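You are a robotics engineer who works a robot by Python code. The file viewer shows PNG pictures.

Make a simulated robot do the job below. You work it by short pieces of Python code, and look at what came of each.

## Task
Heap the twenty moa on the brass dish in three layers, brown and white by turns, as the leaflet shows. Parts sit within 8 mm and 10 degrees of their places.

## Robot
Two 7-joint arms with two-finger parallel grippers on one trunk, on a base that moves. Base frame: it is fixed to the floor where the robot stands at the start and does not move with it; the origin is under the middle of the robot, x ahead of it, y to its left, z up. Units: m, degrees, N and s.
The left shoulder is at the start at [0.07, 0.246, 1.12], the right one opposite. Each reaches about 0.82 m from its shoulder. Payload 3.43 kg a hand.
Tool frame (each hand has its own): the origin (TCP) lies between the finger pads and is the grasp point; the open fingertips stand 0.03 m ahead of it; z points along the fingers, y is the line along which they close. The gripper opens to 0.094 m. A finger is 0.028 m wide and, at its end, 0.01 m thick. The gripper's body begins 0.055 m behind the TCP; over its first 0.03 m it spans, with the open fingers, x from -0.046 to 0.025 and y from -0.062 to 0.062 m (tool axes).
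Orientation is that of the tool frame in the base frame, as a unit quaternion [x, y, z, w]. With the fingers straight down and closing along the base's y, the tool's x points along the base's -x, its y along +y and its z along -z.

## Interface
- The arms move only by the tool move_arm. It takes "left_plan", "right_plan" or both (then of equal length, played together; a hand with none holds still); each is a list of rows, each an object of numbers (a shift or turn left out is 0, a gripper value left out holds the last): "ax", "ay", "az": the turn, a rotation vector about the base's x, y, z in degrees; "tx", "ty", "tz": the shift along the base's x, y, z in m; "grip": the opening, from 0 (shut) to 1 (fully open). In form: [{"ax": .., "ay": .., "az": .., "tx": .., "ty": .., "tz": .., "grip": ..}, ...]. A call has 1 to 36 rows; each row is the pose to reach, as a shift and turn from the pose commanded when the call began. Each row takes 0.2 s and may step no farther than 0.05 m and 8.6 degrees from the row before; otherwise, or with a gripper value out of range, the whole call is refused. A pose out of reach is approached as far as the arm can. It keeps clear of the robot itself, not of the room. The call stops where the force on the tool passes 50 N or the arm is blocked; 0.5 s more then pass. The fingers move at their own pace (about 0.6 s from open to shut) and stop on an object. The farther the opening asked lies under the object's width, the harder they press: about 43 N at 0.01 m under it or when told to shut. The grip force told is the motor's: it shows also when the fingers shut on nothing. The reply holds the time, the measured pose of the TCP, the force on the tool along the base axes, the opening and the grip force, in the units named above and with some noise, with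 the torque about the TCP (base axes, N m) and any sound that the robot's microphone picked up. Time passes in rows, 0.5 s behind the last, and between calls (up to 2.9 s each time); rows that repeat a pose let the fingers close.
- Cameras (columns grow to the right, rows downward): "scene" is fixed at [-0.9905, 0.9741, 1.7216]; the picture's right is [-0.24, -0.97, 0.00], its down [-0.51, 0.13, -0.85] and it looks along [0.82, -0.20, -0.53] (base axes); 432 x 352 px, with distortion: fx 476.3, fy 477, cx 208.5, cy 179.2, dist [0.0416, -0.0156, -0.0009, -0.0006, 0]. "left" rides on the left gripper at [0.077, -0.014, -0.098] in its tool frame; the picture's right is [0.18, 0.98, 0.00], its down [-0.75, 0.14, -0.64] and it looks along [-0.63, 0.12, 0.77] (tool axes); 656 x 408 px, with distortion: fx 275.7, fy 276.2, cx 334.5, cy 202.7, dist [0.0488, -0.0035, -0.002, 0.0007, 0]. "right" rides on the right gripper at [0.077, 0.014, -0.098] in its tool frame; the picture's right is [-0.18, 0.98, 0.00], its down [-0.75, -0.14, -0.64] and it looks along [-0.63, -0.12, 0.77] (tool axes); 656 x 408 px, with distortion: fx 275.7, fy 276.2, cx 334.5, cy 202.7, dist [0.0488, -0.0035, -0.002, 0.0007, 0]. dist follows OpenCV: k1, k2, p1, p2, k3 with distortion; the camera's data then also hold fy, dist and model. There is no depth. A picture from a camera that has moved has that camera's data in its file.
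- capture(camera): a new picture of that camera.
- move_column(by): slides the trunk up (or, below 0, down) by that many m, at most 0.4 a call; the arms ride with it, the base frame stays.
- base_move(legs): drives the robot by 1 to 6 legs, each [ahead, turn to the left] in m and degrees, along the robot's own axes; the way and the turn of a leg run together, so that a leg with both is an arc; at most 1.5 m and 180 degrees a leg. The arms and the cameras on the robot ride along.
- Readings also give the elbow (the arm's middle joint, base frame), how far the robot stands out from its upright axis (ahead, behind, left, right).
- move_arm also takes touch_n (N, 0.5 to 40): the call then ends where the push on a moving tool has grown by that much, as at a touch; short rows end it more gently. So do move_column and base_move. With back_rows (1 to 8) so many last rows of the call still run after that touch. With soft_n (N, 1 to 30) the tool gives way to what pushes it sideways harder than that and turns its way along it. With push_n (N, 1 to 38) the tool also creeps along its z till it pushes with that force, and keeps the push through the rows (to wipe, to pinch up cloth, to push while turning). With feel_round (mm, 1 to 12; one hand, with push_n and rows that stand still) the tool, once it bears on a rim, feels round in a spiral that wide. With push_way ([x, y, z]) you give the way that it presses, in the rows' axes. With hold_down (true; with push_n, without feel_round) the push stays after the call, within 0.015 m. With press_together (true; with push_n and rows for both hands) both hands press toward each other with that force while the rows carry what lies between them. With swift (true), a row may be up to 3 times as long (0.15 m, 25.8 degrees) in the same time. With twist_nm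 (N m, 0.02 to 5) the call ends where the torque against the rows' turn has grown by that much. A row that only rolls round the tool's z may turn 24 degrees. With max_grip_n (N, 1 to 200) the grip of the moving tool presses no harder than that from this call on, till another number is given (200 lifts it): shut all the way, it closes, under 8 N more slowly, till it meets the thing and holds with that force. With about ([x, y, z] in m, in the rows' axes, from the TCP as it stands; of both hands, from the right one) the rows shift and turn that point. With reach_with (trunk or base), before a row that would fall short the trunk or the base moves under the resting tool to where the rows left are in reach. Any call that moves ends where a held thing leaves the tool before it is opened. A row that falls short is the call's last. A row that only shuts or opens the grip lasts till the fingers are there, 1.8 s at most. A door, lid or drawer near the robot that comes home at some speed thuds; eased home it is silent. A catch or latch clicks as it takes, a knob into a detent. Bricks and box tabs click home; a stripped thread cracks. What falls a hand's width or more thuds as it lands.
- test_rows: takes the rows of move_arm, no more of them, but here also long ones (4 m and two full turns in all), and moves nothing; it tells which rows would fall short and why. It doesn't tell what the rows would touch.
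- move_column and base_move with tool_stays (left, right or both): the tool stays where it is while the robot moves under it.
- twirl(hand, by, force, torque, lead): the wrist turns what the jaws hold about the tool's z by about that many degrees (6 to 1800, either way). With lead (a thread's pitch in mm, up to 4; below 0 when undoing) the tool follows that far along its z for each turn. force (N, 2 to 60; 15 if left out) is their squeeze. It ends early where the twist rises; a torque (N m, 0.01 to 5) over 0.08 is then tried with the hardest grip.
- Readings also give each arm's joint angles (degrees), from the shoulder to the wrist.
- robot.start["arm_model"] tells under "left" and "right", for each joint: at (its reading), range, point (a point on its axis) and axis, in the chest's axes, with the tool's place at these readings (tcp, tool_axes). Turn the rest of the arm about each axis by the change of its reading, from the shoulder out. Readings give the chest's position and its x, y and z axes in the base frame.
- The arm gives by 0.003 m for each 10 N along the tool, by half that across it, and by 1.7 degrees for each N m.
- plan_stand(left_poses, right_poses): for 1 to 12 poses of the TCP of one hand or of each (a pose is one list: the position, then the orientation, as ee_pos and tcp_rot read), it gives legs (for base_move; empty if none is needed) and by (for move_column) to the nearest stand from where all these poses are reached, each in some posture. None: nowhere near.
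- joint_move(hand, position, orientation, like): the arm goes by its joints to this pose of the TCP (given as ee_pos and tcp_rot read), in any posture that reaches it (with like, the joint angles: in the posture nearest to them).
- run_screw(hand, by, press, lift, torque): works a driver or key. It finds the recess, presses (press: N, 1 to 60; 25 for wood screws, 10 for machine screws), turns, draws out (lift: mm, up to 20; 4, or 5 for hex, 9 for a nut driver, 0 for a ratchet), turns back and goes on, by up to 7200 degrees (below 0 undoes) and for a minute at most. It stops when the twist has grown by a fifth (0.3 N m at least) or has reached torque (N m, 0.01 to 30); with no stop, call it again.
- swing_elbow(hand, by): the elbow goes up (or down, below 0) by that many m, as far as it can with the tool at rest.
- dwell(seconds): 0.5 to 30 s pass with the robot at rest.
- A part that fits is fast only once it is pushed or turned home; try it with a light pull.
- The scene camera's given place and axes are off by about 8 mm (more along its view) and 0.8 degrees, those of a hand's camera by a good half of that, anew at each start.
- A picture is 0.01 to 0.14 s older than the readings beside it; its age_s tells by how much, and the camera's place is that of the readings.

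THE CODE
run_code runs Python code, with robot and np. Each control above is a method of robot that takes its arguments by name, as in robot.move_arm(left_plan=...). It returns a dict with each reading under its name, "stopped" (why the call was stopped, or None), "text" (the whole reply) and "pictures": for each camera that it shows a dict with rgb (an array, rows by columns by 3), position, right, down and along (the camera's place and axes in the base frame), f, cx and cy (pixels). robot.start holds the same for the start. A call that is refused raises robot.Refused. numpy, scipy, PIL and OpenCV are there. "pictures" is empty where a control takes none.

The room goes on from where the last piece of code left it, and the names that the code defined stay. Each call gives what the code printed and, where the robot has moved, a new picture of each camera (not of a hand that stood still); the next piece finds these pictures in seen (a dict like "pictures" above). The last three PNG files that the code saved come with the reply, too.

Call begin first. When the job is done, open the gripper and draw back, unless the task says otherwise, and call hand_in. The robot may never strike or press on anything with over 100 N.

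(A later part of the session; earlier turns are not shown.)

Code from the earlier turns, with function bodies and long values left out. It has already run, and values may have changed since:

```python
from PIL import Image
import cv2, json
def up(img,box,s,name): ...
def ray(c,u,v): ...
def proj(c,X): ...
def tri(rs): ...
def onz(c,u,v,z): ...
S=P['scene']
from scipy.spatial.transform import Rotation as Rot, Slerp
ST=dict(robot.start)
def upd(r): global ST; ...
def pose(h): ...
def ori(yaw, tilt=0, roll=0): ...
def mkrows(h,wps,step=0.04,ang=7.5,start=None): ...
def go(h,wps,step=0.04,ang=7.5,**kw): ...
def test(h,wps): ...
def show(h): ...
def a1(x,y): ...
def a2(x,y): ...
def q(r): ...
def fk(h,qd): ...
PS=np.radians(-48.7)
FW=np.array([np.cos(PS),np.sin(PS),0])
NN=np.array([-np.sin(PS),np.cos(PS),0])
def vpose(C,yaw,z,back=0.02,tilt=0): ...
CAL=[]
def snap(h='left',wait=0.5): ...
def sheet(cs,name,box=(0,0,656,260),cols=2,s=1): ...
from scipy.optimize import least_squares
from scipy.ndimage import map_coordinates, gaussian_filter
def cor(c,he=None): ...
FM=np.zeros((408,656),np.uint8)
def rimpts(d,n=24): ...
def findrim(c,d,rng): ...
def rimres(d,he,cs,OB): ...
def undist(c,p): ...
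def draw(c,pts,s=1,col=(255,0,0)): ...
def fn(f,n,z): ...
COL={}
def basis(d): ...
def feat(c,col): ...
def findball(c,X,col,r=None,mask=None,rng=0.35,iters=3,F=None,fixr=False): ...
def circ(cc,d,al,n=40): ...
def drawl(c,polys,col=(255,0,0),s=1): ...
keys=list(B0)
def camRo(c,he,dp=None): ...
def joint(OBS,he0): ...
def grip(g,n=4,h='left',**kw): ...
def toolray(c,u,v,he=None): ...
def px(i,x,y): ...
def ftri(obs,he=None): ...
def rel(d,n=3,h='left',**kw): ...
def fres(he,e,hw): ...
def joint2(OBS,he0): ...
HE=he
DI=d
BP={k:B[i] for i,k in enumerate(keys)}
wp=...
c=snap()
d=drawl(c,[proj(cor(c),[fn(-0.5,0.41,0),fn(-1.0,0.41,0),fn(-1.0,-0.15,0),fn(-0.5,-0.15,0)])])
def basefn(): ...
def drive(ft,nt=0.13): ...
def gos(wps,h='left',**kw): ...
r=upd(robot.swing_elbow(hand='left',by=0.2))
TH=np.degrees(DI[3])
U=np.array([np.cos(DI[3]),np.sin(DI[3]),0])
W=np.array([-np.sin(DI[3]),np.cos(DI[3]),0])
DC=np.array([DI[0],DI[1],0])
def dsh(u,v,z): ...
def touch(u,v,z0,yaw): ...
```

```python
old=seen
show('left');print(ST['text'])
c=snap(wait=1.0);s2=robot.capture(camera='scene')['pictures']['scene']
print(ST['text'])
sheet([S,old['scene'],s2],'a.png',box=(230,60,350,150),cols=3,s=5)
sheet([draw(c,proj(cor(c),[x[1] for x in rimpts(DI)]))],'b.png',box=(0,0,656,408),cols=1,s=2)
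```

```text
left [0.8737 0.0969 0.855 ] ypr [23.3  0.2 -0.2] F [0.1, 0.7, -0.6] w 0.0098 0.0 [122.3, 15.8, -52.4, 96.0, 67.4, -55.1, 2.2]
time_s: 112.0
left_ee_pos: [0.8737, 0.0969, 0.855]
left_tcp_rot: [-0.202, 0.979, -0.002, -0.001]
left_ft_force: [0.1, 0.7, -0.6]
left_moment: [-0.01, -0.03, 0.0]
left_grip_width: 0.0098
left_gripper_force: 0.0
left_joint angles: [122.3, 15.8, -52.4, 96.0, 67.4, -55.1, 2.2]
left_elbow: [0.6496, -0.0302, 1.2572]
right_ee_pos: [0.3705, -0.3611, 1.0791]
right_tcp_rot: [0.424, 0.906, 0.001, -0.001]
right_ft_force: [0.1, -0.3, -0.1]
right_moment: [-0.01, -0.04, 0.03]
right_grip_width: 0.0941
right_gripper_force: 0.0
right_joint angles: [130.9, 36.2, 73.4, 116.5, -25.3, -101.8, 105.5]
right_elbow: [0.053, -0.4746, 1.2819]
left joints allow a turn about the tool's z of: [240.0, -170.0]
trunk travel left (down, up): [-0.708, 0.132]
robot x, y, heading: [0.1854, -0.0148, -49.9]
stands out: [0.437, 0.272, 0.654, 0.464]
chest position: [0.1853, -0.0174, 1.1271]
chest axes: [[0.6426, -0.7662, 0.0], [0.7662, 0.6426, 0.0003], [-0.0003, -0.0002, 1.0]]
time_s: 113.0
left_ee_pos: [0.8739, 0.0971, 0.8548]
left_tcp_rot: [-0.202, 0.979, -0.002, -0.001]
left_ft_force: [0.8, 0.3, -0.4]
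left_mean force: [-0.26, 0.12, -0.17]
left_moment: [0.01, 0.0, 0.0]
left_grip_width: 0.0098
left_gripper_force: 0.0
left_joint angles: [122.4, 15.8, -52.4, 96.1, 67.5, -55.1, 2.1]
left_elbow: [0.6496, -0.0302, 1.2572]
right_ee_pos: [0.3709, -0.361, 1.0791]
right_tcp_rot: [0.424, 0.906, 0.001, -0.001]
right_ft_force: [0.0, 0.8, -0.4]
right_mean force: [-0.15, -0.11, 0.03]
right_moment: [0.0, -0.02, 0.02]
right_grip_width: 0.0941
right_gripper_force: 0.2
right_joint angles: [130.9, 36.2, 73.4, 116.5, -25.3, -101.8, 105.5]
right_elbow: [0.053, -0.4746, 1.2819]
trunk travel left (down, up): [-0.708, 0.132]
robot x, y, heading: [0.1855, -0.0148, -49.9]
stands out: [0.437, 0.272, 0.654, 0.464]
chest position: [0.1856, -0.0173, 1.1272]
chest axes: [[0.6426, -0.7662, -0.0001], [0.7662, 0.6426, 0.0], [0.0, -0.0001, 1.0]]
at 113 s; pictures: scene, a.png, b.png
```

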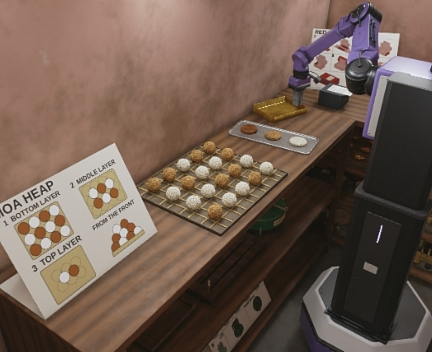

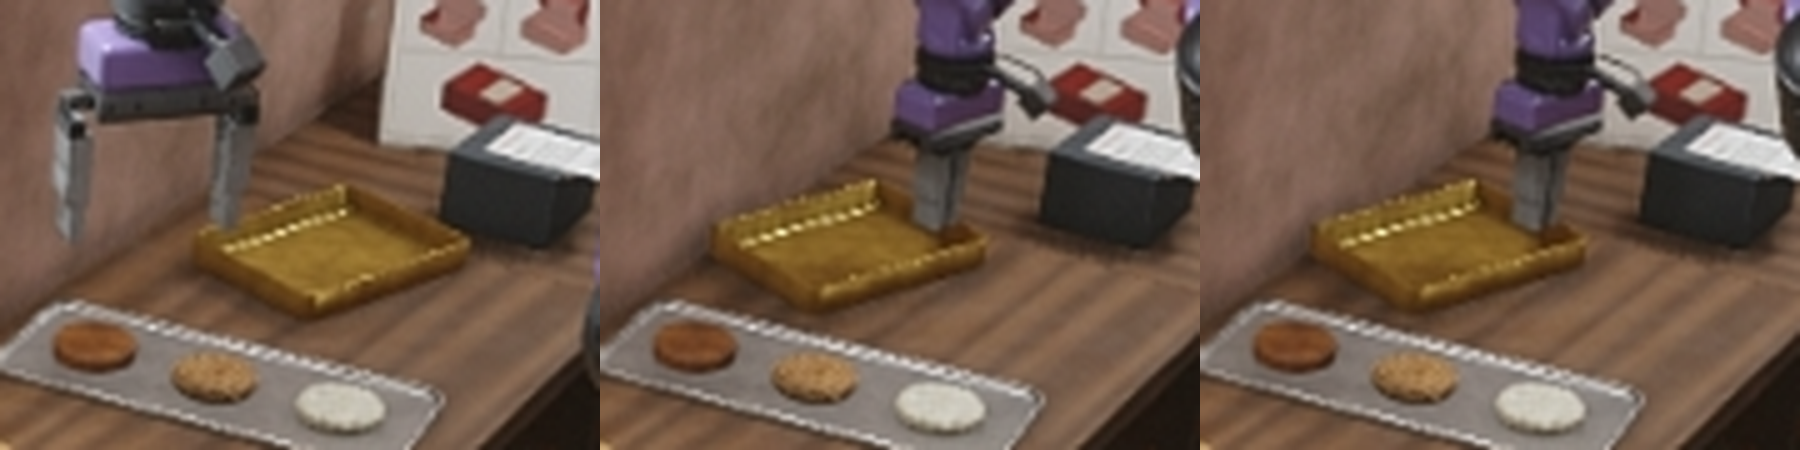

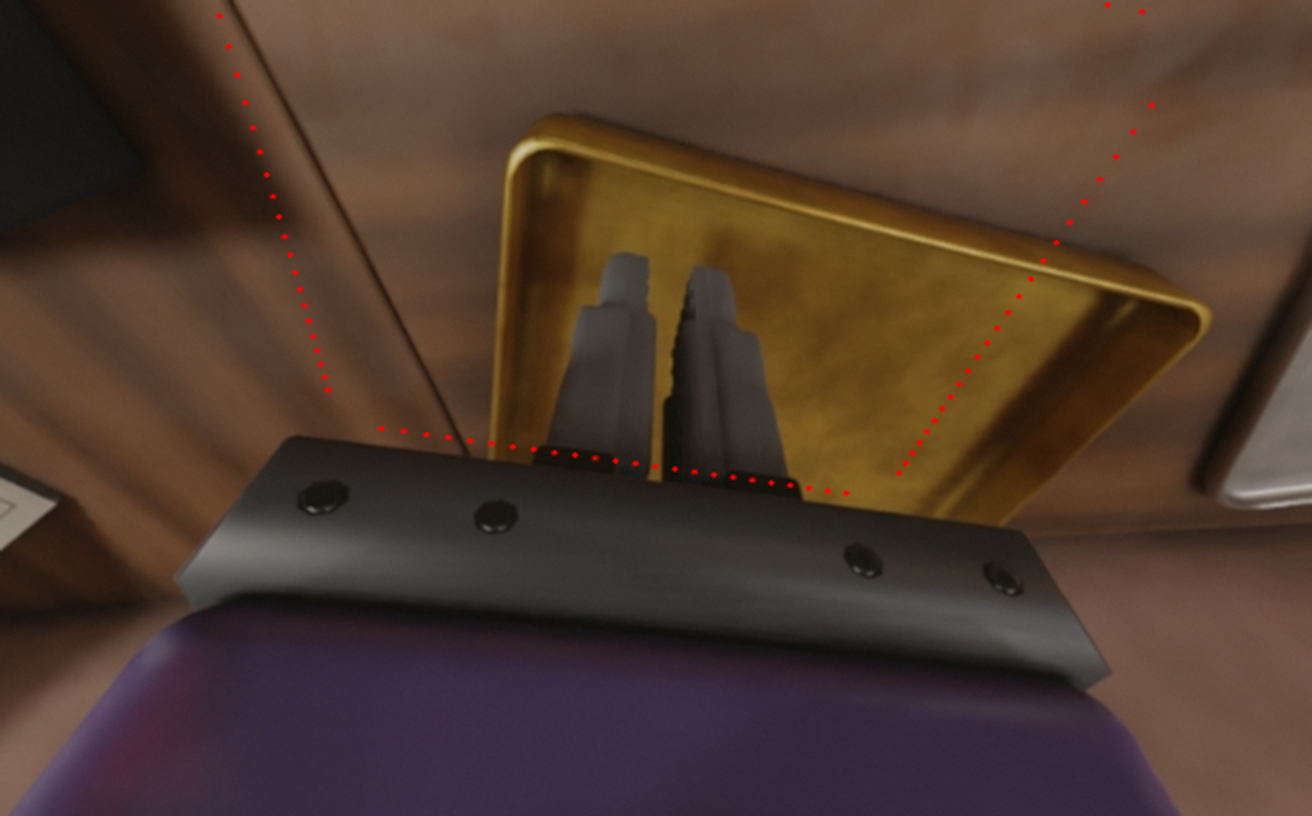

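```python
DI_ORIG=DI.copy();c0=c
A=onz(cor(c),510/2,135/2,0.807);Bq=onz(cor(c),1215/2,305/2,0.807);print(A,Bq,np.linalg.norm(A-Bq))
u=(A-Bq)/np.linalg.norm(A-Bq);v=np.array([-u[1],u[0],0]);cn=(A+Bq)/2+v*0.078;print(cn,np.degrees(np.arctan2(u[1],u[0])))
DI=np.array([cn[0],cn[1],DI[2],np.arctan2(u[1],u[0]),DI[4],DI[5]])
gos([(dsh(0,0,0.95),ori(TH+90),1.0)])
C2=[]
for y,z,bk in [(20,0.98,0.045),(-25,0.96,0.03),(60,0.96,0.03),(20,0.94,0.03)]:
    gos([vpose(cn,y,z,bk)]);C2.append(snap())
def fitdish(cs,d0,free_z=False,rngs=(10,7,5,5)):
    d=d0.copy()
    for rng in rngs:
        ob=[[(k,undist(c,p)[0]) for k,p in findrim(c,d,rng)] for c in cs]
        def mk(x):
            e=d.copy();e[0],e[1],e[3]=x[:3]
            if free_z: e[2]=x[3]
            return e
        s=least_squares(lambda x:rimres(mk(x),HE,cs,ob),[d[0],d[1],d[3]]+([d[2]] if free_z else []),loss='soft_l1',f_scale=0.7,x_scale=0.01);d=mk(s.x)
    return d,np.median(abs(s.fun)),len(s.fun)
DI,e,n=fitdish(C2,DI,True);print(DI.round(4),np.degrees(DI[3]),e,n,'moved',(DI-DI_ORIG)[:2],np.linalg.norm((DI-DI_ORIG)[:2]))
u=np.array([np.cos(DI[3]),np.sin(DI[3])]);v=np.array([-u[1],u[0]]);t=np.array([0.875,0.0979])-DI[:2];print('touch point in dish',t@u,t@v)
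sheet([draw(c,proj(cor(c),[x[1] for x in rimpts(DI)])) for c in C2],'a.png',box=(0,0,656,260),cols=2,s=1)
```

```text
[0.86490247 0.04527853 0.807     ] [0.79315917 0.23711122 0.807     ] 0.20480937574255687
[0.90208875 0.16851773 0.807     ] -69.49476138350461
[ 0.9009  0.1681  0.8089 -1.2272  0.104   0.0781] -70.31451227557731 0.48856769694881286 275 moved [0.02568494 0.07126246] 0.07574994898367016
touch point in dish 0.057431478015417585 -0.04801410225029054
at 124 s; pictures: scene, left, a.png
```

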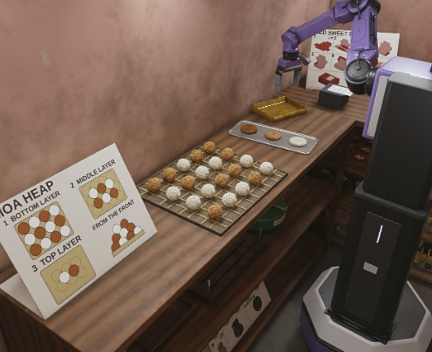

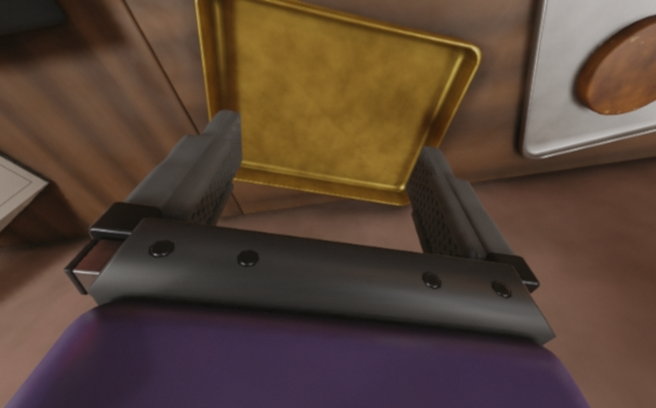

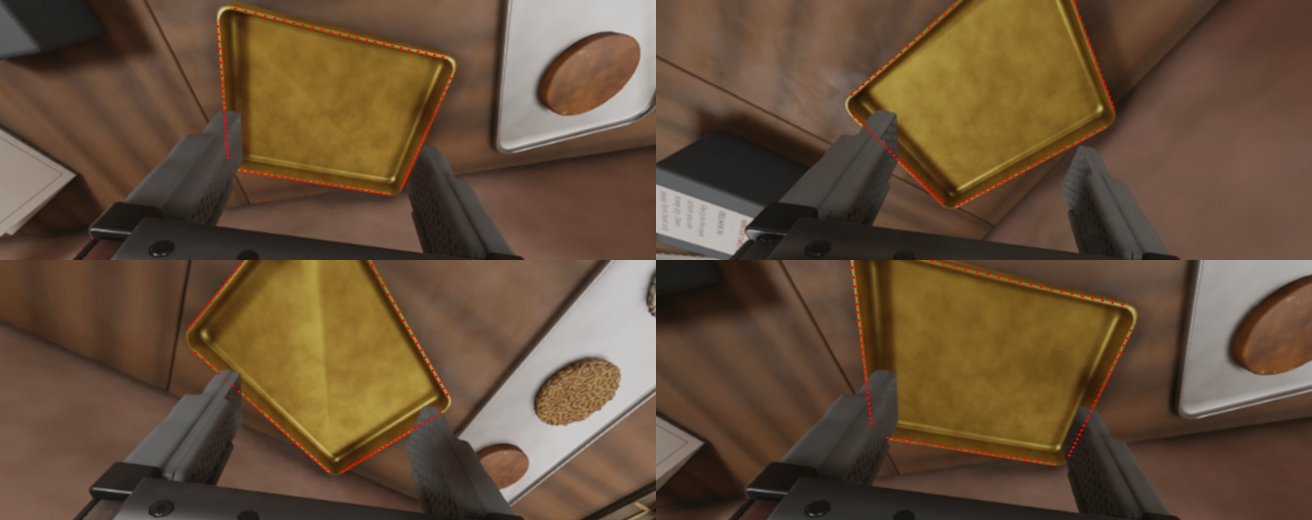

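```python
DI_MOVED=DI.copy()
def setdish(d):
    global DI,TH,U,W,DC
    DI=d;TH=np.degrees(DI[3]);U=np.array([np.cos(DI[3]),np.sin(DI[3]),0]);W=np.array([-np.sin(DI[3]),np.cos(DI[3]),0]);DC=np.array([DI[0],DI[1],0])
setdish(DI)
for p in [(480,181),(650,162),(244,214)]:
    X=onz(cor(C2[3]),*p,0.78);print('wall',X@FW,X@NN)
print('corner n',dsh(-0.105,0.079,0)@NN)
df=np.abs(gaussian_filter(seen['scene']['rgb'].astype(float),(1,1,0))-gaussian_filter(S['rgb'].astype(float),(1,1,0))).max(2)
Image.fromarray(np.clip(df*5,0,255).astype(np.uint8)).resize((864,704)).save('a.png')
gos([(dsh(0.03,-0.078,0.88),ori(TH),0.35)]);gos([(dsh(0.03,-0.078,0.85),ori(TH),0.35,0.015)])
r=go('left',[(dsh(0.03,-0.078,0.822),ori(TH),None,0.005)],touch_n=3);show('left');print([l for l in r['text'].split('\n') if 'sound' in l or 'hear' in l])
```

```text
wall 0.31419648902307734 0.9023118283915113
wall 0.14967345306407254 0.908980591116117
wall 0.6055910918009761 0.9029551000601357
corner n 0.8998864249549662
left [0.8361 0.1125 0.8211] ypr [-70.6   0.2  -0.1] F [0.5, -0.3, -0.3] w 0.0329 0.0 [133.4, 26.2, -45.1, 103.7, 44.1, -36.5, -90.2]
[]
at 130 s; pictures: scene, left, a.png
```

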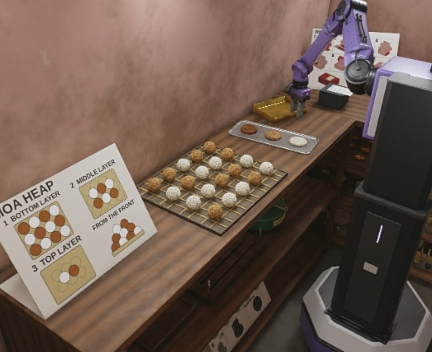

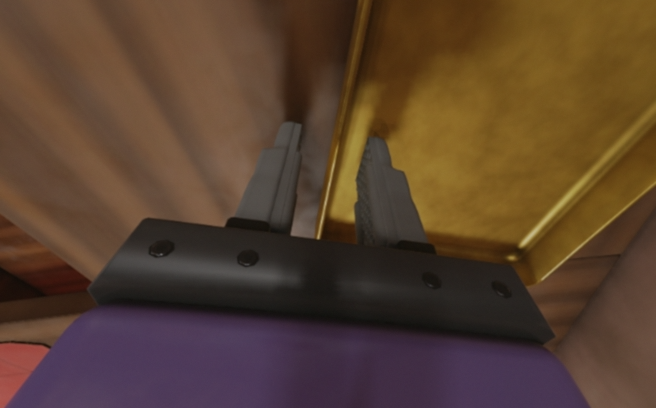

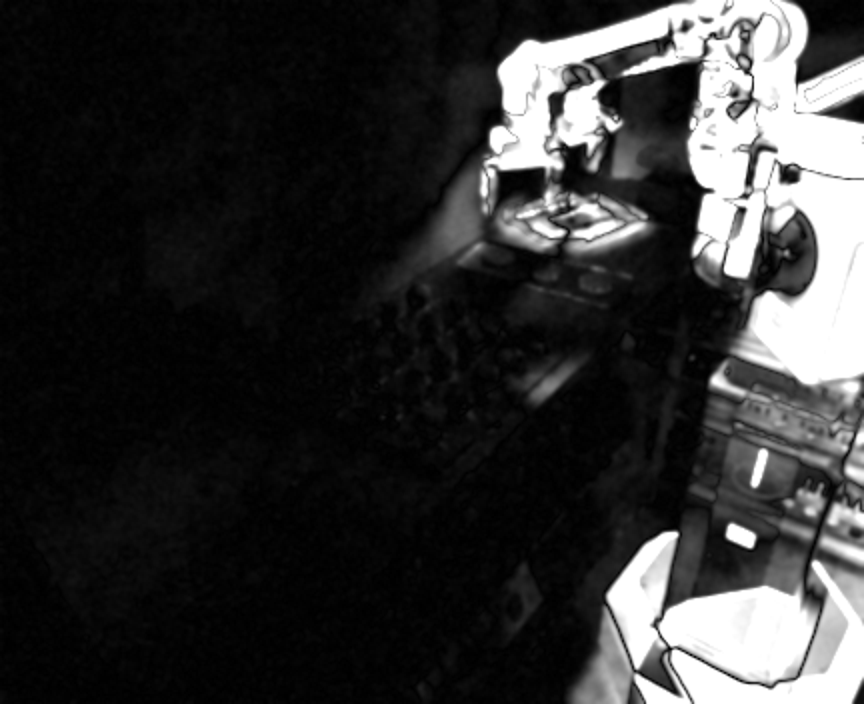

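```python
LOG=[]
_upd=upd
def upd(r):
    global ST
    ST=r;LOG.append(r['text'])
    if r.get('stopped'): print('STOPPED:',r['stopped'])
    for l in r['text'].split('\n'):
        if any(w in l.lower() for w in ('sound','heard','thud','click','crack','microph')): print('SOUND:',l)
    return r
grip(0.0,n=6,max_grip_n=20);show('left')
mv=(DI_ORIG-DI_MOVED)[:2]*0.51;dth=np.degrees(DI_ORIG[3]-DI_MOVED[3])*0.5
p,r0=pose('left');Q=Rot.from_euler('z',dth,degrees=True)
pt=DC+np.r_[mv,0]+Q.apply(p-DC)
r=go('left',[(pt,Q*r0,None,0.003)],touch_n=14);show('left');print(pt)
```

```text
left [0.836  0.1128 0.8211] ypr [-70.5   0.1   0.2] F [2.9, -0.4, 0.7] w 0.0028 22.7 [133.6, 26.3, -45.1, 103.9, 44.0, -36.2, -90.3]
left [0.8247 0.0758 0.8204] ypr [-68.7   0.3  -0. ] F [-0.7, 1.6, 1.4] w 0.003 22.3 [132.8, 21.5, -41.4, 106.6, 44.9, -34.8, -84.9]
[0.82469341 0.07442171 0.8211    ]
at 136 s; pictures: scene, left
```

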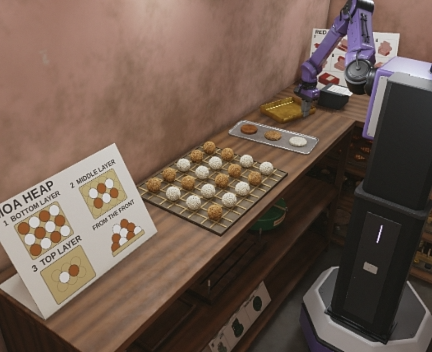

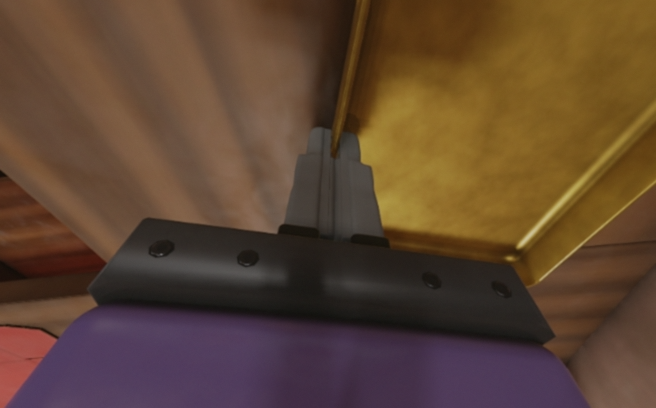

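```python
c=snap();o,d=toolray(c,335,157);print('rim at finger',o+d*(0.0135-o[0])/d[0],c['tcp'][0])
up(c['rgb'],(280,100,400,190),8,'b.png')
grip(0.3);p,r0=pose('left');go('left',[(p+[0,0,0.04],r0,None,0.01)])
d=DI.copy();d[:2]+=mv;d[3]+=np.radians(dth);setdish(d)
gos([(dsh(0,-0.03,0.95),ori(-45),1.0)])
C2=[]
for y,z,bk in [(-68,0.98,0.06),(-25,0.96,0.03),(22,0.96,0.04),(65,0.96,0.03),(22,0.93,0.03)]:
    gos([vpose(DC,y,z,bk)]);C2.append(snap())
d,e,n=fitdish(C2,DI,True);setdish(d);print(DI.round(4),TH,e,n,'from first place',np.linalg.norm((DI-DI_ORIG)[:2]),np.linalg.norm((DI-DI_MOVED)[:2]))
for c in C2: print(fitdish([c],DI,False,(5,))[0].round(4))
sheet([draw(c,proj(cor(c),[x[1] for x in rimpts(DI)])) for c in C2],'a.png',box=(0,0,656,260),cols=2,s=1)
```

```text
rim at finger [1.35000000e-02 1.89193211e-03 2.11922053e-05] [0.8247 0.0756 0.8204]
[ 0.8862  0.1332  0.8088 -1.1991  0.104   0.0781] -68.70202284877145 0.49377740858350055 351 from first place 0.037971978544649294 0.03787951280843672
[ 0.8851  0.1321  0.8088 -1.1984  0.104   0.0781]
[ 0.8862  0.133   0.8088 -1.193   0.104   0.0781]
[ 0.8856  0.1335  0.8088 -1.1938  0.104   0.0781]
[ 0.8871  0.1333  0.8088 -1.1953  0.104   0.0781]
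[ 0.8868  0.1341  0.8088 -1.1961  0.104   0.0781]
at 151 s; pictures: scene, left, b.png, a.png
```

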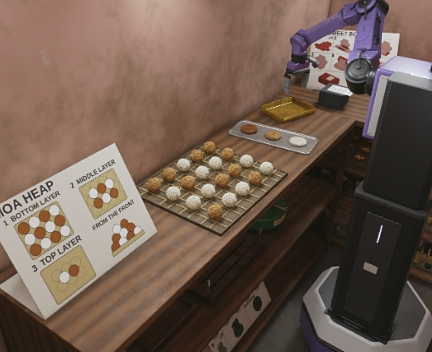

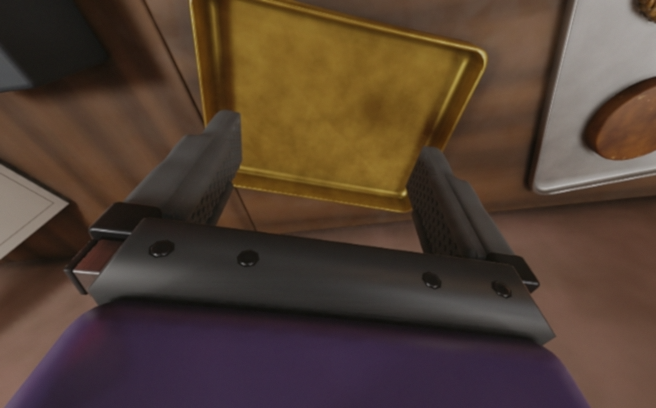

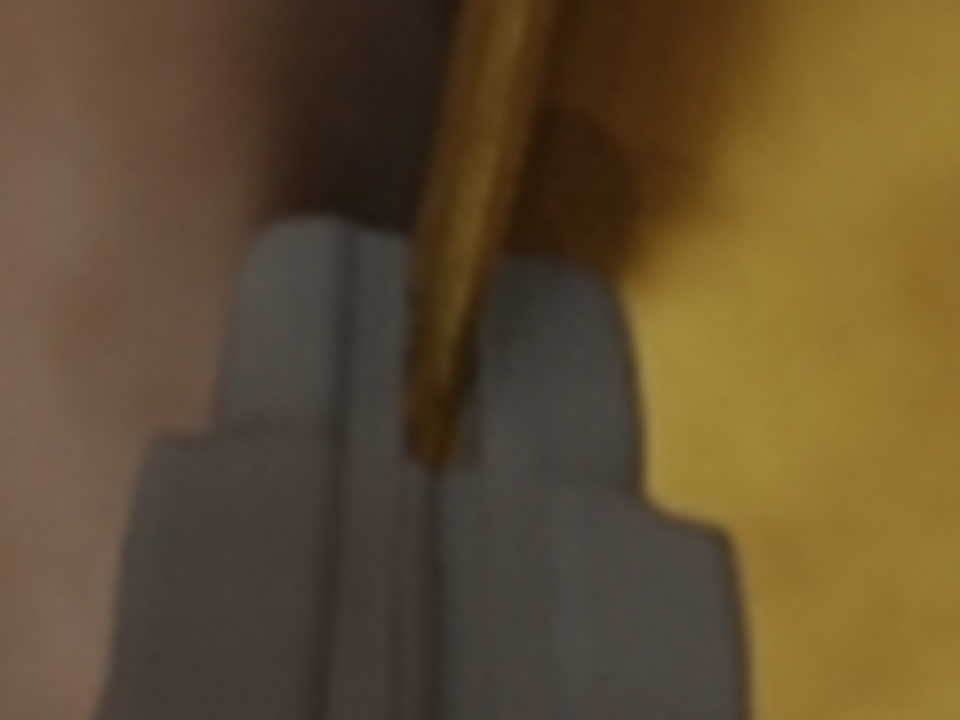

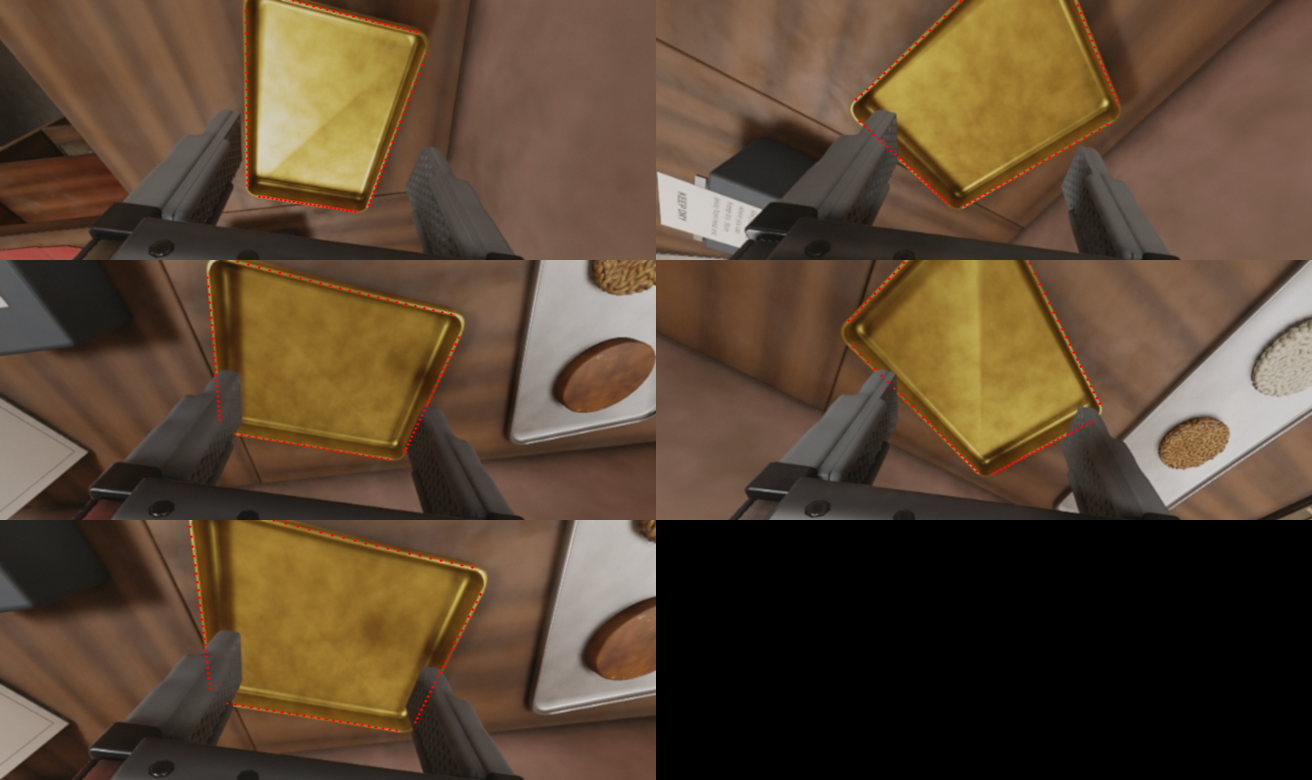

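```python
def darkline(c,A,Bp,n=40,rng=6):
    cc=cor(c);Y=gaussian_filter(c['rgb'].astype(float).sum(2),0.5);out=[]
    for t in np.linspace(0,1,n):
        X=A+(Bp-A)*t;p,p2=proj(cc,[X,X+(Bp-A)*0.01]);tt=(p2-p)/np.linalg.norm(p2-p);nn=np.array([-tt[1],tt[0]])
        if not(10<p[0]<646 and 8<p[1]<400) or FM[int(p[1]),int(p[0])]: continue
        s=np.arange(-rng,rng+.01,0.2)
        pr=np.mean([map_coordinates(Y,[p[1]+s*nn[1]+j*tt[1],p[0]+s*nn[0]+j*tt[0]],order=3,mode='nearest') for j in(-2,-1,0,1,2)],0)
        sc=np.minimum(pr[:-20],pr[20:])/pr[10:-10];i=sc.argmax()
        q=p+nn*s[10+i];col=c['rgb'][int(q[1]),int(q[0])].astype(float)
        if sc[i]>1.12 and col[2]/col[0]>0.4: out.append(q)
    return np.array(out)
cs=CAL+C2+[c0]
A=onz(cor(C2[4]),244*0+253,228,0.78);Bp=onz(cor(C2[4]),150,10,0.78);print(A@FW,A@NN,Bp@FW,Bp@NN)
A=fn(0.605,0.89,0.78);Bp=fn(0.600,0.5,0.78)
SL=[darkline(c,A,Bp) for c in cs];print([len(x) for x in SL])
def sres(x):
    A=fn(x[0],0.89,x[2]);Bp=fn(x[1],0.5,x[2]);out=[]
    for c,q in zip(cs,SL):
        if len(q)==0: continue
        R,o=camRo(c,HE);n=np.cross(A-o,Bp-A);n/=np.linalg.norm(n);out.append(276*undist(c,q)@(R.T@n))
    return out
s=least_squares(lambda x:np.concatenate(sres(x)),[0.605,0.6,0.78],loss='soft_l1',f_scale=0.5,x_scale=0.01);print(s.x,[round(float(np.median(r)),2) for r in sres(s.x)])
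```

```text
0.6078384867142723 0.8885475532115811 0.6037005291180755 0.6579551271377029
[9, 13, 7, 10, 2, 2, 0, 5, 15, 18, 9, 3, 11, 1]
[0.60720729 0.60608321 0.77883008] [-0.8, -0.16, 0.61, -0.67, 0.5, 0.07, -0.81, 0.36, -0.25, 0.72, 0.06, 0.38, 0.54]
at 151 s; pictures: none, as the robot has not moved
```

```python
ZR=float(np.mean([BP[k][2] for k in keys]));print(ZR)
RB=0.024;RV={'W':0.0234,'B':0.0244}
def fmask(c):
    m=np.zeros((408,656),np.uint8);cc=cor(c);p,r=c['tcp'];w=c['w']/2
    for sg in(-1,1):
        for y0,y1,z0,z1 in((-0.002,0.012,0.0,0.032),(-0.003,0.018,-0.055,0.012)):
            pts=np.array([[x,sg*(w+y),z] for x in(-0.015,0.016) for y in(y0,y1) for z in(z0,z1)])
            uv=proj(cc,p+r.apply(pts));cv2.fillConvexPoly(m,cv2.convexHull(np.round(uv).astype(np.int32)),1)
    cv2.fillPoly(m,[np.array([(0,290),(85,285),(146,212),(518,260),(560,335),(656,335),(656,408),(0,408)])],1)
    return m
def fwd(yaw): return np.array([np.cos(np.radians(yaw)),np.sin(np.radians(yaw)),0])
def settle(p,R,tol=0.0006,n=3,**kw):
    for i in range(n):
        pc,rc=pose('left');e=p-pc;a=np.degrees((R*rc.inv()).as_rotvec())
        if np.linalg.norm(e)<tol and np.linalg.norm(a)<0.5: break
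        assert np.linalg.norm(e)<0.012,e
        row=dict(tx=float(e[0]),ty=float(e[1]),tz=float(e[2]))
        if np.linalg.norm(a)>0.4: row.update(ax=float(a[0]),ay=float(a[1]),az=float(a[2]))
        r=upd(robot.move_arm(left_plan=[row,row],**kw))
    return p-pose('left')[0]
def seeon(c,X,col,z=None,rng=0.35,mask=None):
    o=findball(c,X,col,r=RV[col],mask=fmask(c) if mask is None else mask,rng=rng,iters=4)
    if o is None: return None,None
    z=X[2] if z is None else z
    return o['o']+o['d']*(z-o['o'][2])/o['d'][2],o
PY=45;OFF=0.0055;DEP=0.004;ZC=0.99
def hover(k):
    X=BP[k].copy();X[2]=ZR
    f0,n0,_=basefn();p,_=pose('left')
    gos([(np.r_[p[:2],max(p[2],ZC)],None),(fn(f0+0.31,min(X@NN-0.01,0.76),ZC),ori(PY),0.68)])
    drive(X@FW-0.31)
    if ST['left_elbow'][2]<1.25: upd(robot.swing_elbow(hand='left',by=1.32-ST['left_elbow'][2]))
    gos([(X+[0,0,0.115]-fwd(PY)*OFF,ori(PY),0.68)])
    c=snap();X1,o1=seeon(c,X,COL[k])
    assert X1 is not None and np.linalg.norm(X1-X)<0.015,X1
    t=X1+[0,0,0.075]-fwd(PY)*OFF;gos([(t,ori(PY),0.68)]);settle(t,ori(PY))
    c2=snap();X2,o2=seeon(c2,X1,COL[k],rng=0.2)
    print(k,COL[k],'prior',X.round(4),'seen',X1.round(4),o1['n'],None if X2 is None else (X2.round(4),o2['n'],'by size',(o2['o']+o2['d']*RV[COL[k]]/np.sin(o2['al'])).round(4)))
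    if X2 is not None and o2['n']>=30 and np.linalg.norm(X2-X1)<0.004: X1=(X1+X2)/2
    return X1,[drawl(c,[circ(cor(c),o1['d'],o1['al'])]),drawl(c2,[circ(cor(c2),o2['d'],o2['al'])] if o2 else [])]
k=(0,2);X,ims=hover(k);show('left');sheet(ims,'a.png',box=(150,0,510,260),s=1.5)
```

```text
0.8143273399119654
base [-0.363  0.137 -0.7  ]
(0, 2) B prior [0.5186 0.5221 0.8143] seen [0.5188 0.5211 0.8143] 61 (array([0.5201, 0.5202, 0.8143]), 63, 'by size', array([0.5202, 0.5203, 0.8141]))
left [0.5142 0.519  0.8895] ypr [44.9  0.1 -0.2] F [0.6, -0.2, -0.4] w 0.0643 0.1 [128.2, 12.1, -59.3, 106.0, 69.7, -57.1, 16.2]
at 161 s; pictures: scene, right, left, a.png
```

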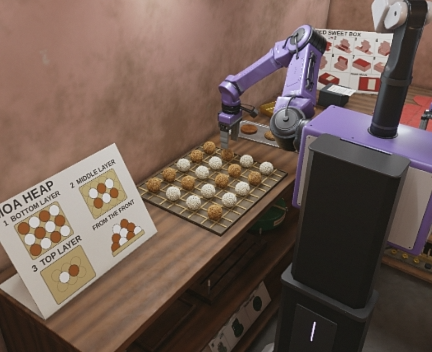

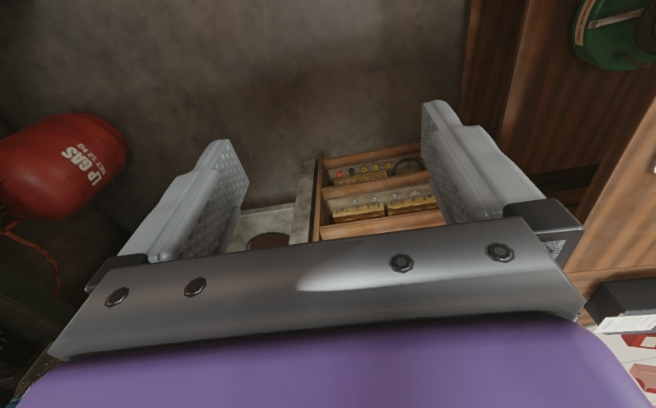

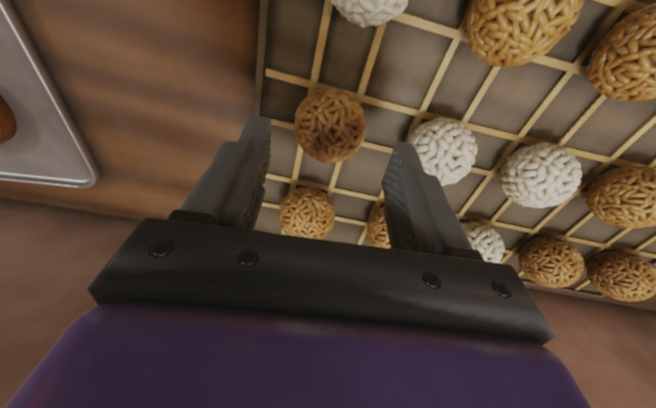

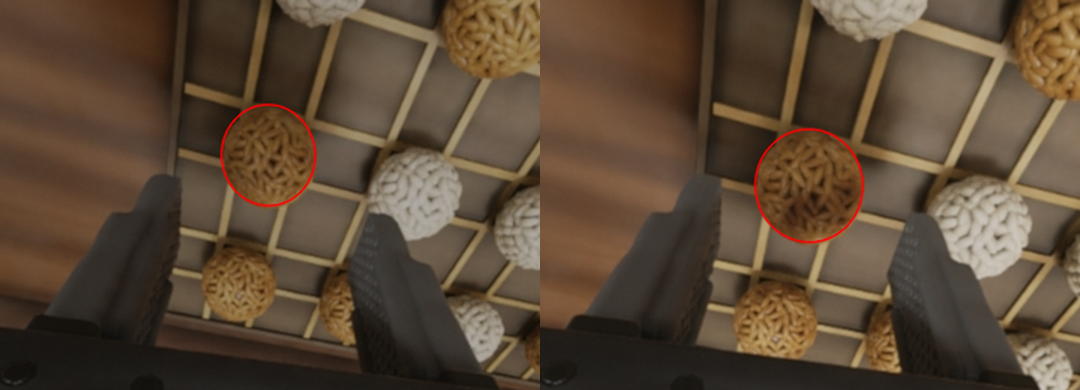

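```python
def inhand(c,col,guess=None):
    p,r=c['tcp'];g=np.array([-OFF,0,0.03-DEP]) if guess is None else guess
    o=findball(c,p+r.apply(g),col,r=RV[col],mask=fmask(c),rng=0.25,iters=4)
    if o is None: return None,None
    X=o['o']+o['d']*RV[col]/np.sin(o['al'])
    return r.inv().apply(X-p),o
t=X+[0,0,0.03-DEP]-fwd(PY)*OFF
go('left',[(t+[0,0,0.004],ori(PY),None,0.012)]);print(settle(t,ori(PY)));show('left')
ca=snap();b,o=inhand(ca,'B');print('before',b,o and o['n'])
grip(0.0,n=10,max_grip_n=4);show('left')
cb=snap();b2,o2=inhand(cb,'B');print('after',b2,o2 and o2['n']);show('left')
sheet([drawl(ca,[circ(cor(ca),o['d'],o['al'])] if o else []),drawl(cb,[circ(cor(cb),o2['d'],o2['al'])] if o2 else [])],'a.png',box=(200,60,460,260),s=2.5)
```

```text
[-0.00123302  0.00023139  0.00072734]
left [0.5168 0.5165 0.8396] ypr [45.   0.1 -0.2] F [0.2, -0.4, 0.6] w 0.0643 0.0 [122.6, 16.4, -54.3, 103.5, 72.7, -51.4, 12.1]
before [-0.00400861  0.00216197  0.02605645] 54
left [0.5178 0.5172 0.8405] ypr [45.   0.1  0. ] F [-0.2, 0.9, 1.2] w 0.049 6.9 [122.6, 16.3, -54.4, 103.5, 72.5, -51.6, 12.3]
after [-0.00543155  0.00055677  0.02765135] 30
left [0.5178 0.5172 0.8405] ypr [45.   0.1  0. ] F [0.0, 0.5, 0.7] w 0.049 7.0 [122.6, 16.3, -54.4, 103.5, 72.5, -51.6, 12.3]
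at 168 s; pictures: scene, left, a.png
```

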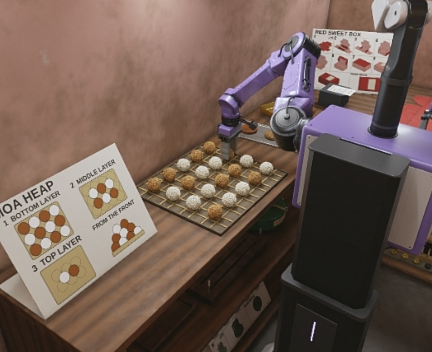

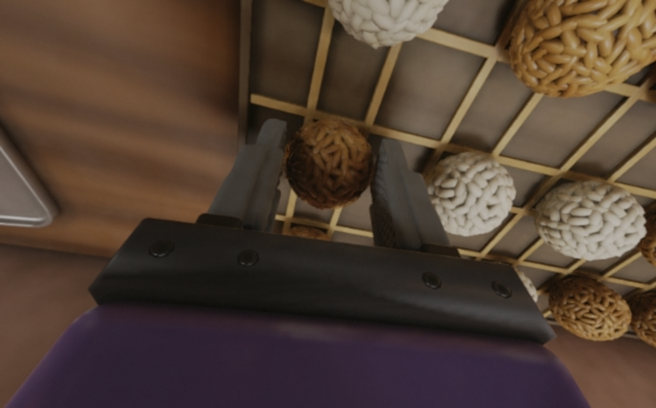

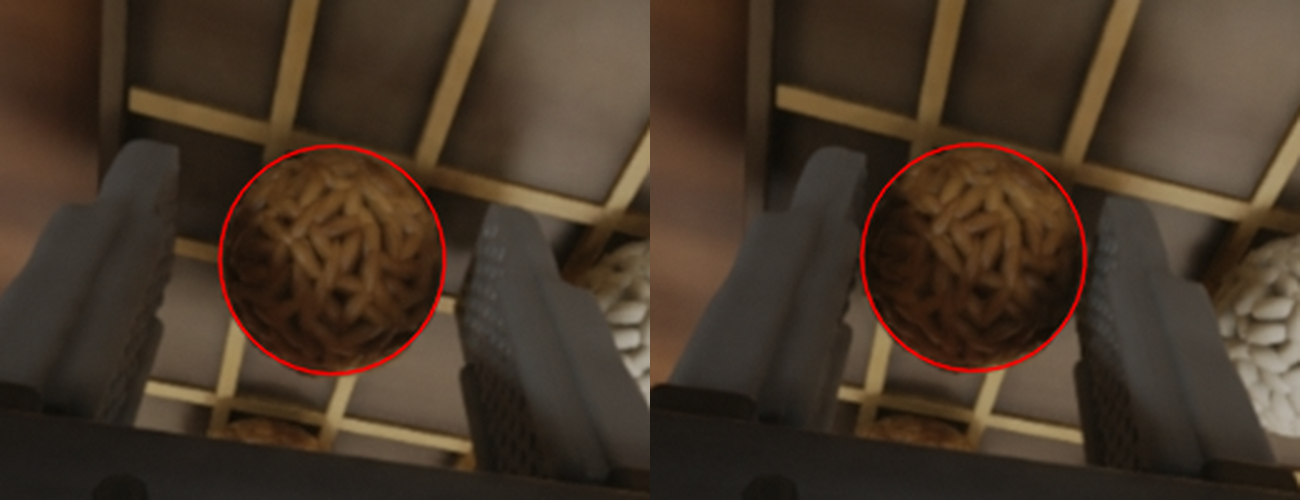

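```python
p,r0=pose('left')
go('left',[(p+[0,0,0.012],r0,None,0.004),(p+[0,0,0.06],r0,None,0.016),(np.r_[p[:2]-NN[:2]*0.01,ZC],r0,None,0.03)]);show('left')
cb=snap();b2,o2=inhand(cb,'B');print('after',b2,o2 and o2['n']);show('left');print(ST['left_mean force'])
sheet([drawl(cb,[circ(cor(cb),o2['d'],o2['al'])] if o2 else [])],'a.png',box=(200,60,460,260),s=2.5,cols=1)
```

```text
left [0.5086 0.5073 0.9895] ypr [44.9 -0.1 -0.1] F [0.6, -0.9, 0.0] w 0.049 6.8 [136.5, 2.1, -67.5, 107.9, 66.0, -70.7, 26.0]
after [-0.0081362   0.00068769  0.02653831] 37
left [0.5089 0.5075 0.9892] ypr [44.9  0.1 -0.2] F [0.5, 0.9, 0.2] w 0.049 7.0 [136.4, 2.1, -67.5, 107.8, 66.0, -70.8, 26.0]
[0.18, 0.09, -0.76]
at 171 s; pictures: scene, left, a.png
```

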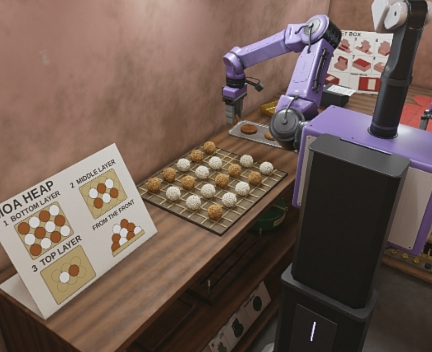

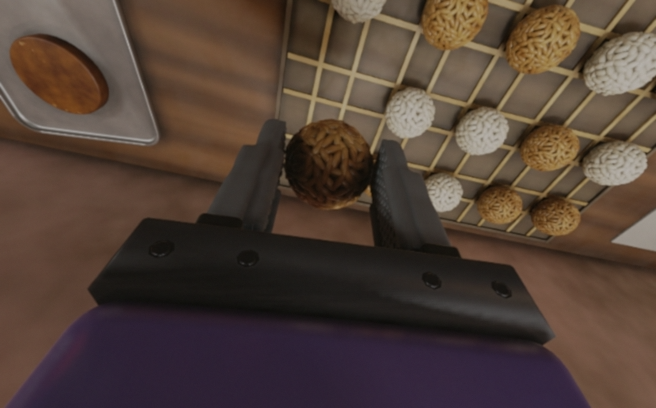

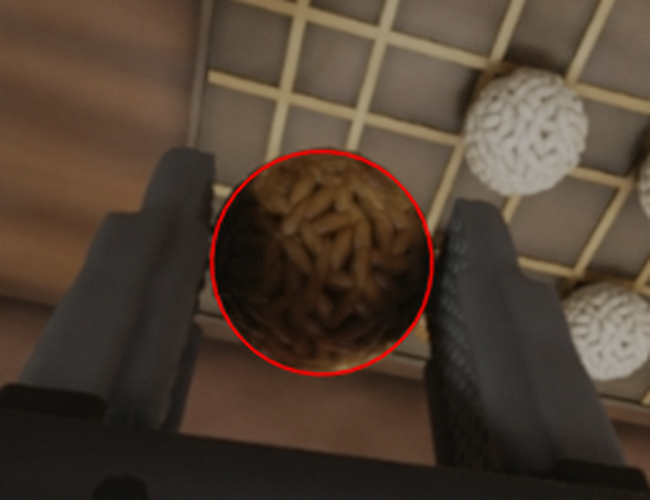

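```python
DB=0.0495;ZF=0.7844;Z1=ZF+DB/2
def ballmask(c,Xs,r=0.027,m=None):
    m=fmask(c) if m is None else m;cc=cor(c)
    for X in Xs:
        d=X-cc['position'];ds=np.linalg.norm(d)
        if (d@cc['along'])/ds<0.45: continue
        cv2.fillConvexPoly(m,np.round(circ(cc,d/ds,np.arcsin(r/ds))).astype(np.int32),1)
    return m
PLACED={}
def findrim(c,d,rng):
    M=c.get('mask');M=FM if M is None else M
    cc=cor(c);im=c['rgb'].astype(float);Y=gaussian_filter(im[...,1]*1.0-0.5*im[...,2],0.6);obs=[]
    for k,X,t,e in rimpts(d):
        p,p2,p3=proj(cc,[X,X+t*0.002,X+e*0.002]);tt=(p2-p)/np.linalg.norm(p2-p);nn=np.array([-tt[1],tt[0]])
        if (X-cc['position'])@cc['along']<0.05: continue
        if nn@(p3-p)<0: nn=-nn
        if not(8<p[0]<648 and 6<p[1]<400) or M[int(p[1]),int(p[0])]: continue
        s=np.arange(-rng,rng+.01,0.25)
        prof=np.mean([map_coordinates(Y,[p[1]+s*nn[1]+j*tt[1],p[0]+s*nn[0]+j*tt[0]],order=1,mode='nearest') for j in(-2,-1,0,1,2)],0)
        sc=prof[8:-8]-0.5*(prof[:-16]+prof[16:]); 
        pk=[i for i in range(1,len(sc)-1) if sc[i]>sc[i-1] and sc[i]>=sc[i+1] and sc[i]>4]
        if not pk: continue
        i=pk[-1];obs.append((k,p+nn*s[8+i]))
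    return obs
def lookdish(held=None,rngs=(7,5,5)):
    c=snap();Xs=[v['X'] for v in PLACED.values()]
    if held is not None: Xs=Xs+[c['tcp'][0]+c['tcp'][1].apply(held)]
    c['mask']=ballmask(c,Xs);d,e,n=fitdish([c],DI,False,rngs)
    print('dish shift mm',((d-DI)[:2]*1000).round(1),'deg',round(np.degrees(d[3]-DI[3]),2),'res',round(e,2),n)
    return c,d,e,n
def raytool(c,o,z):
    p,r=c['tcp'];oo=r.inv().apply(o['o']-p);d=r.inv().apply(o['d']);return oo+d*(z-oo[2])/d[2]
print(raytool(cb,o2,0.0262))
HB=np.array([-0.007,0,0.0262])
drive(0.15);show('left')
gos([vpose(DC,45,0.96,0.03)])
c1,d,e,n=lookdish(HB)
b,o=inhand(c1,'B');print(b,raytool(c1,o,0.0262),o['n'])
sheet([draw(drawl(c1,[circ(cor(c1),o['d'],o['al'])]),proj(cor(c1),[x[1] for x in rimpts(d)]))],'a.png',box=(130,0,530,260),s=2.5,cols=1)
```

```text
[-0.00792081  0.00065904  0.0262    ]
base [0.15  0.134 0.2  ]
left [0.8422 0.1295 0.9907] ypr [45.9  0.1 -0.2] F [0.7, 0.9, -0.8] w 0.049 7.3 [136.5, 2.1, -67.5, 107.8, 65.9, -70.9, 26.2]
dish shift mm [0.8 0.4] deg 0.38 res 0.17 46
[-0.00545564 -0.00094737  0.02611267] [-0.00551059 -0.00093996  0.0262    ] 18
at 176 s; pictures: scene, right, left, a.png
```

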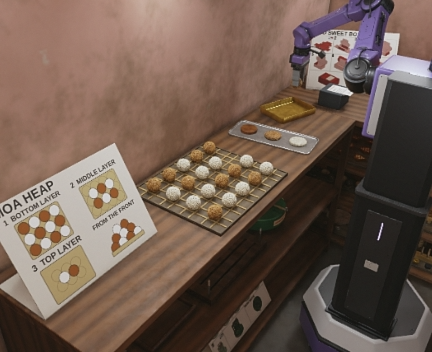

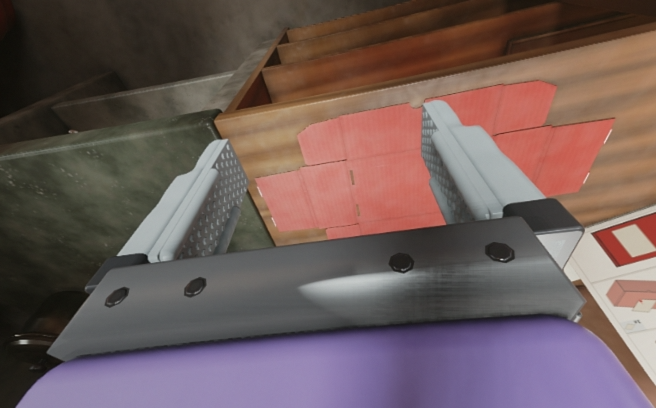

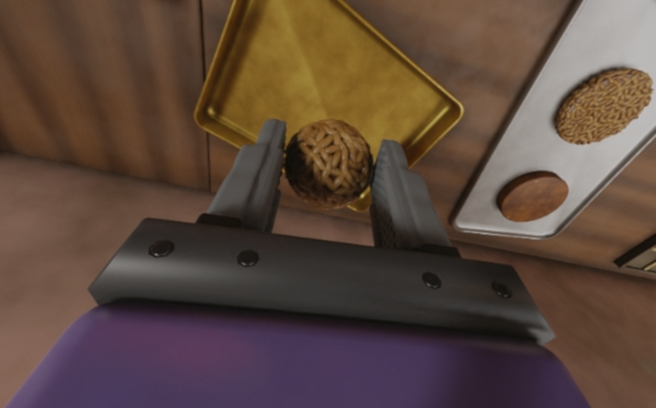

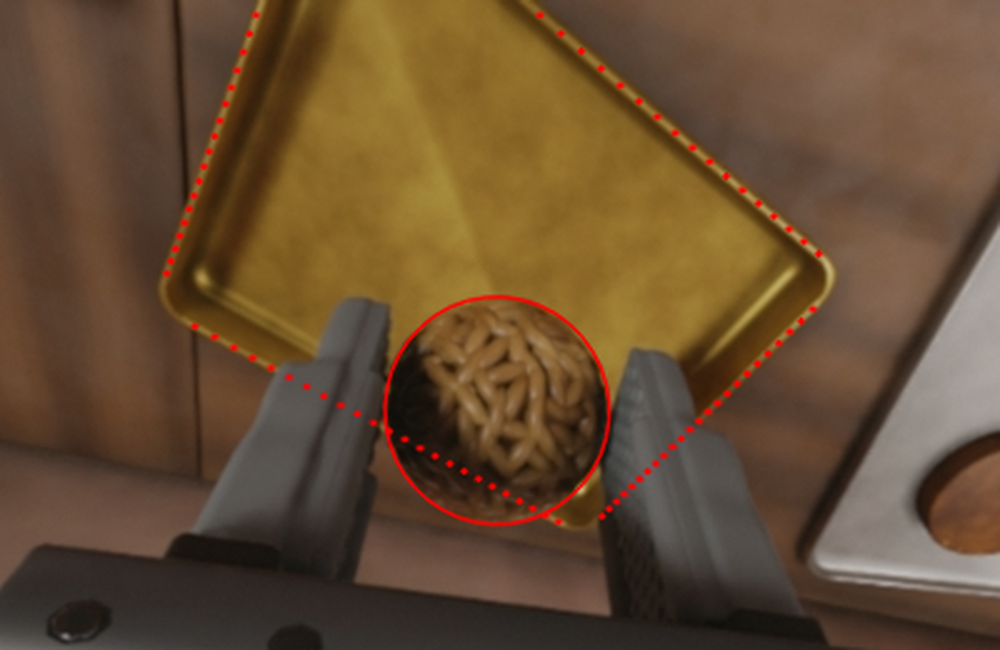

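```python
HB=np.array([-0.006,0,0.0262])
def tcpfor(Xb,yaw,hb): return Xb-ori(yaw).apply(hb)
YW=45
t=tcpfor(dsh(-0.0762,0.0503,0),YW,HB);t[2]=0.8415
gos([(t+[0,0,0.05],ori(YW),None,0.025)])
for i in range(3):
    print('err',((t+[0,0,0.05]-pose('left')[0])*1000).round(1));upd(robot.dwell(seconds=0.5))
print(settle(t+[0,0,0.05],ori(YW),n=1))
for i in range(3):
    upd(robot.dwell(seconds=0.5));print('err',((t+[0,0,0.05]-pose('left')[0])*1000).round(1))
c1,d,e,n=lookdish(HB)
sheet([draw(c1,proj(cor(c1),[x[1] for x in rimpts(DI)]))],'a.png',box=(130,0,530,260),s=2.5,cols=1)
```

```text
err [-3.4  0.1 -1.3]
err [-3.3  0.4 -1.6]
err [-3.3  0.6 -1.7]
[ 0.0017343  -0.00045058  0.0022    ]
err [ 1.8 -0.4  2.2]
err [ 1.8 -0.5  2.2]
err [ 1.8 -0.5  2.2]
dish shift mm [-0.9  0. ] deg 0.23 res 0.06 32
at 182 s; pictures: scene, left, a.png
```

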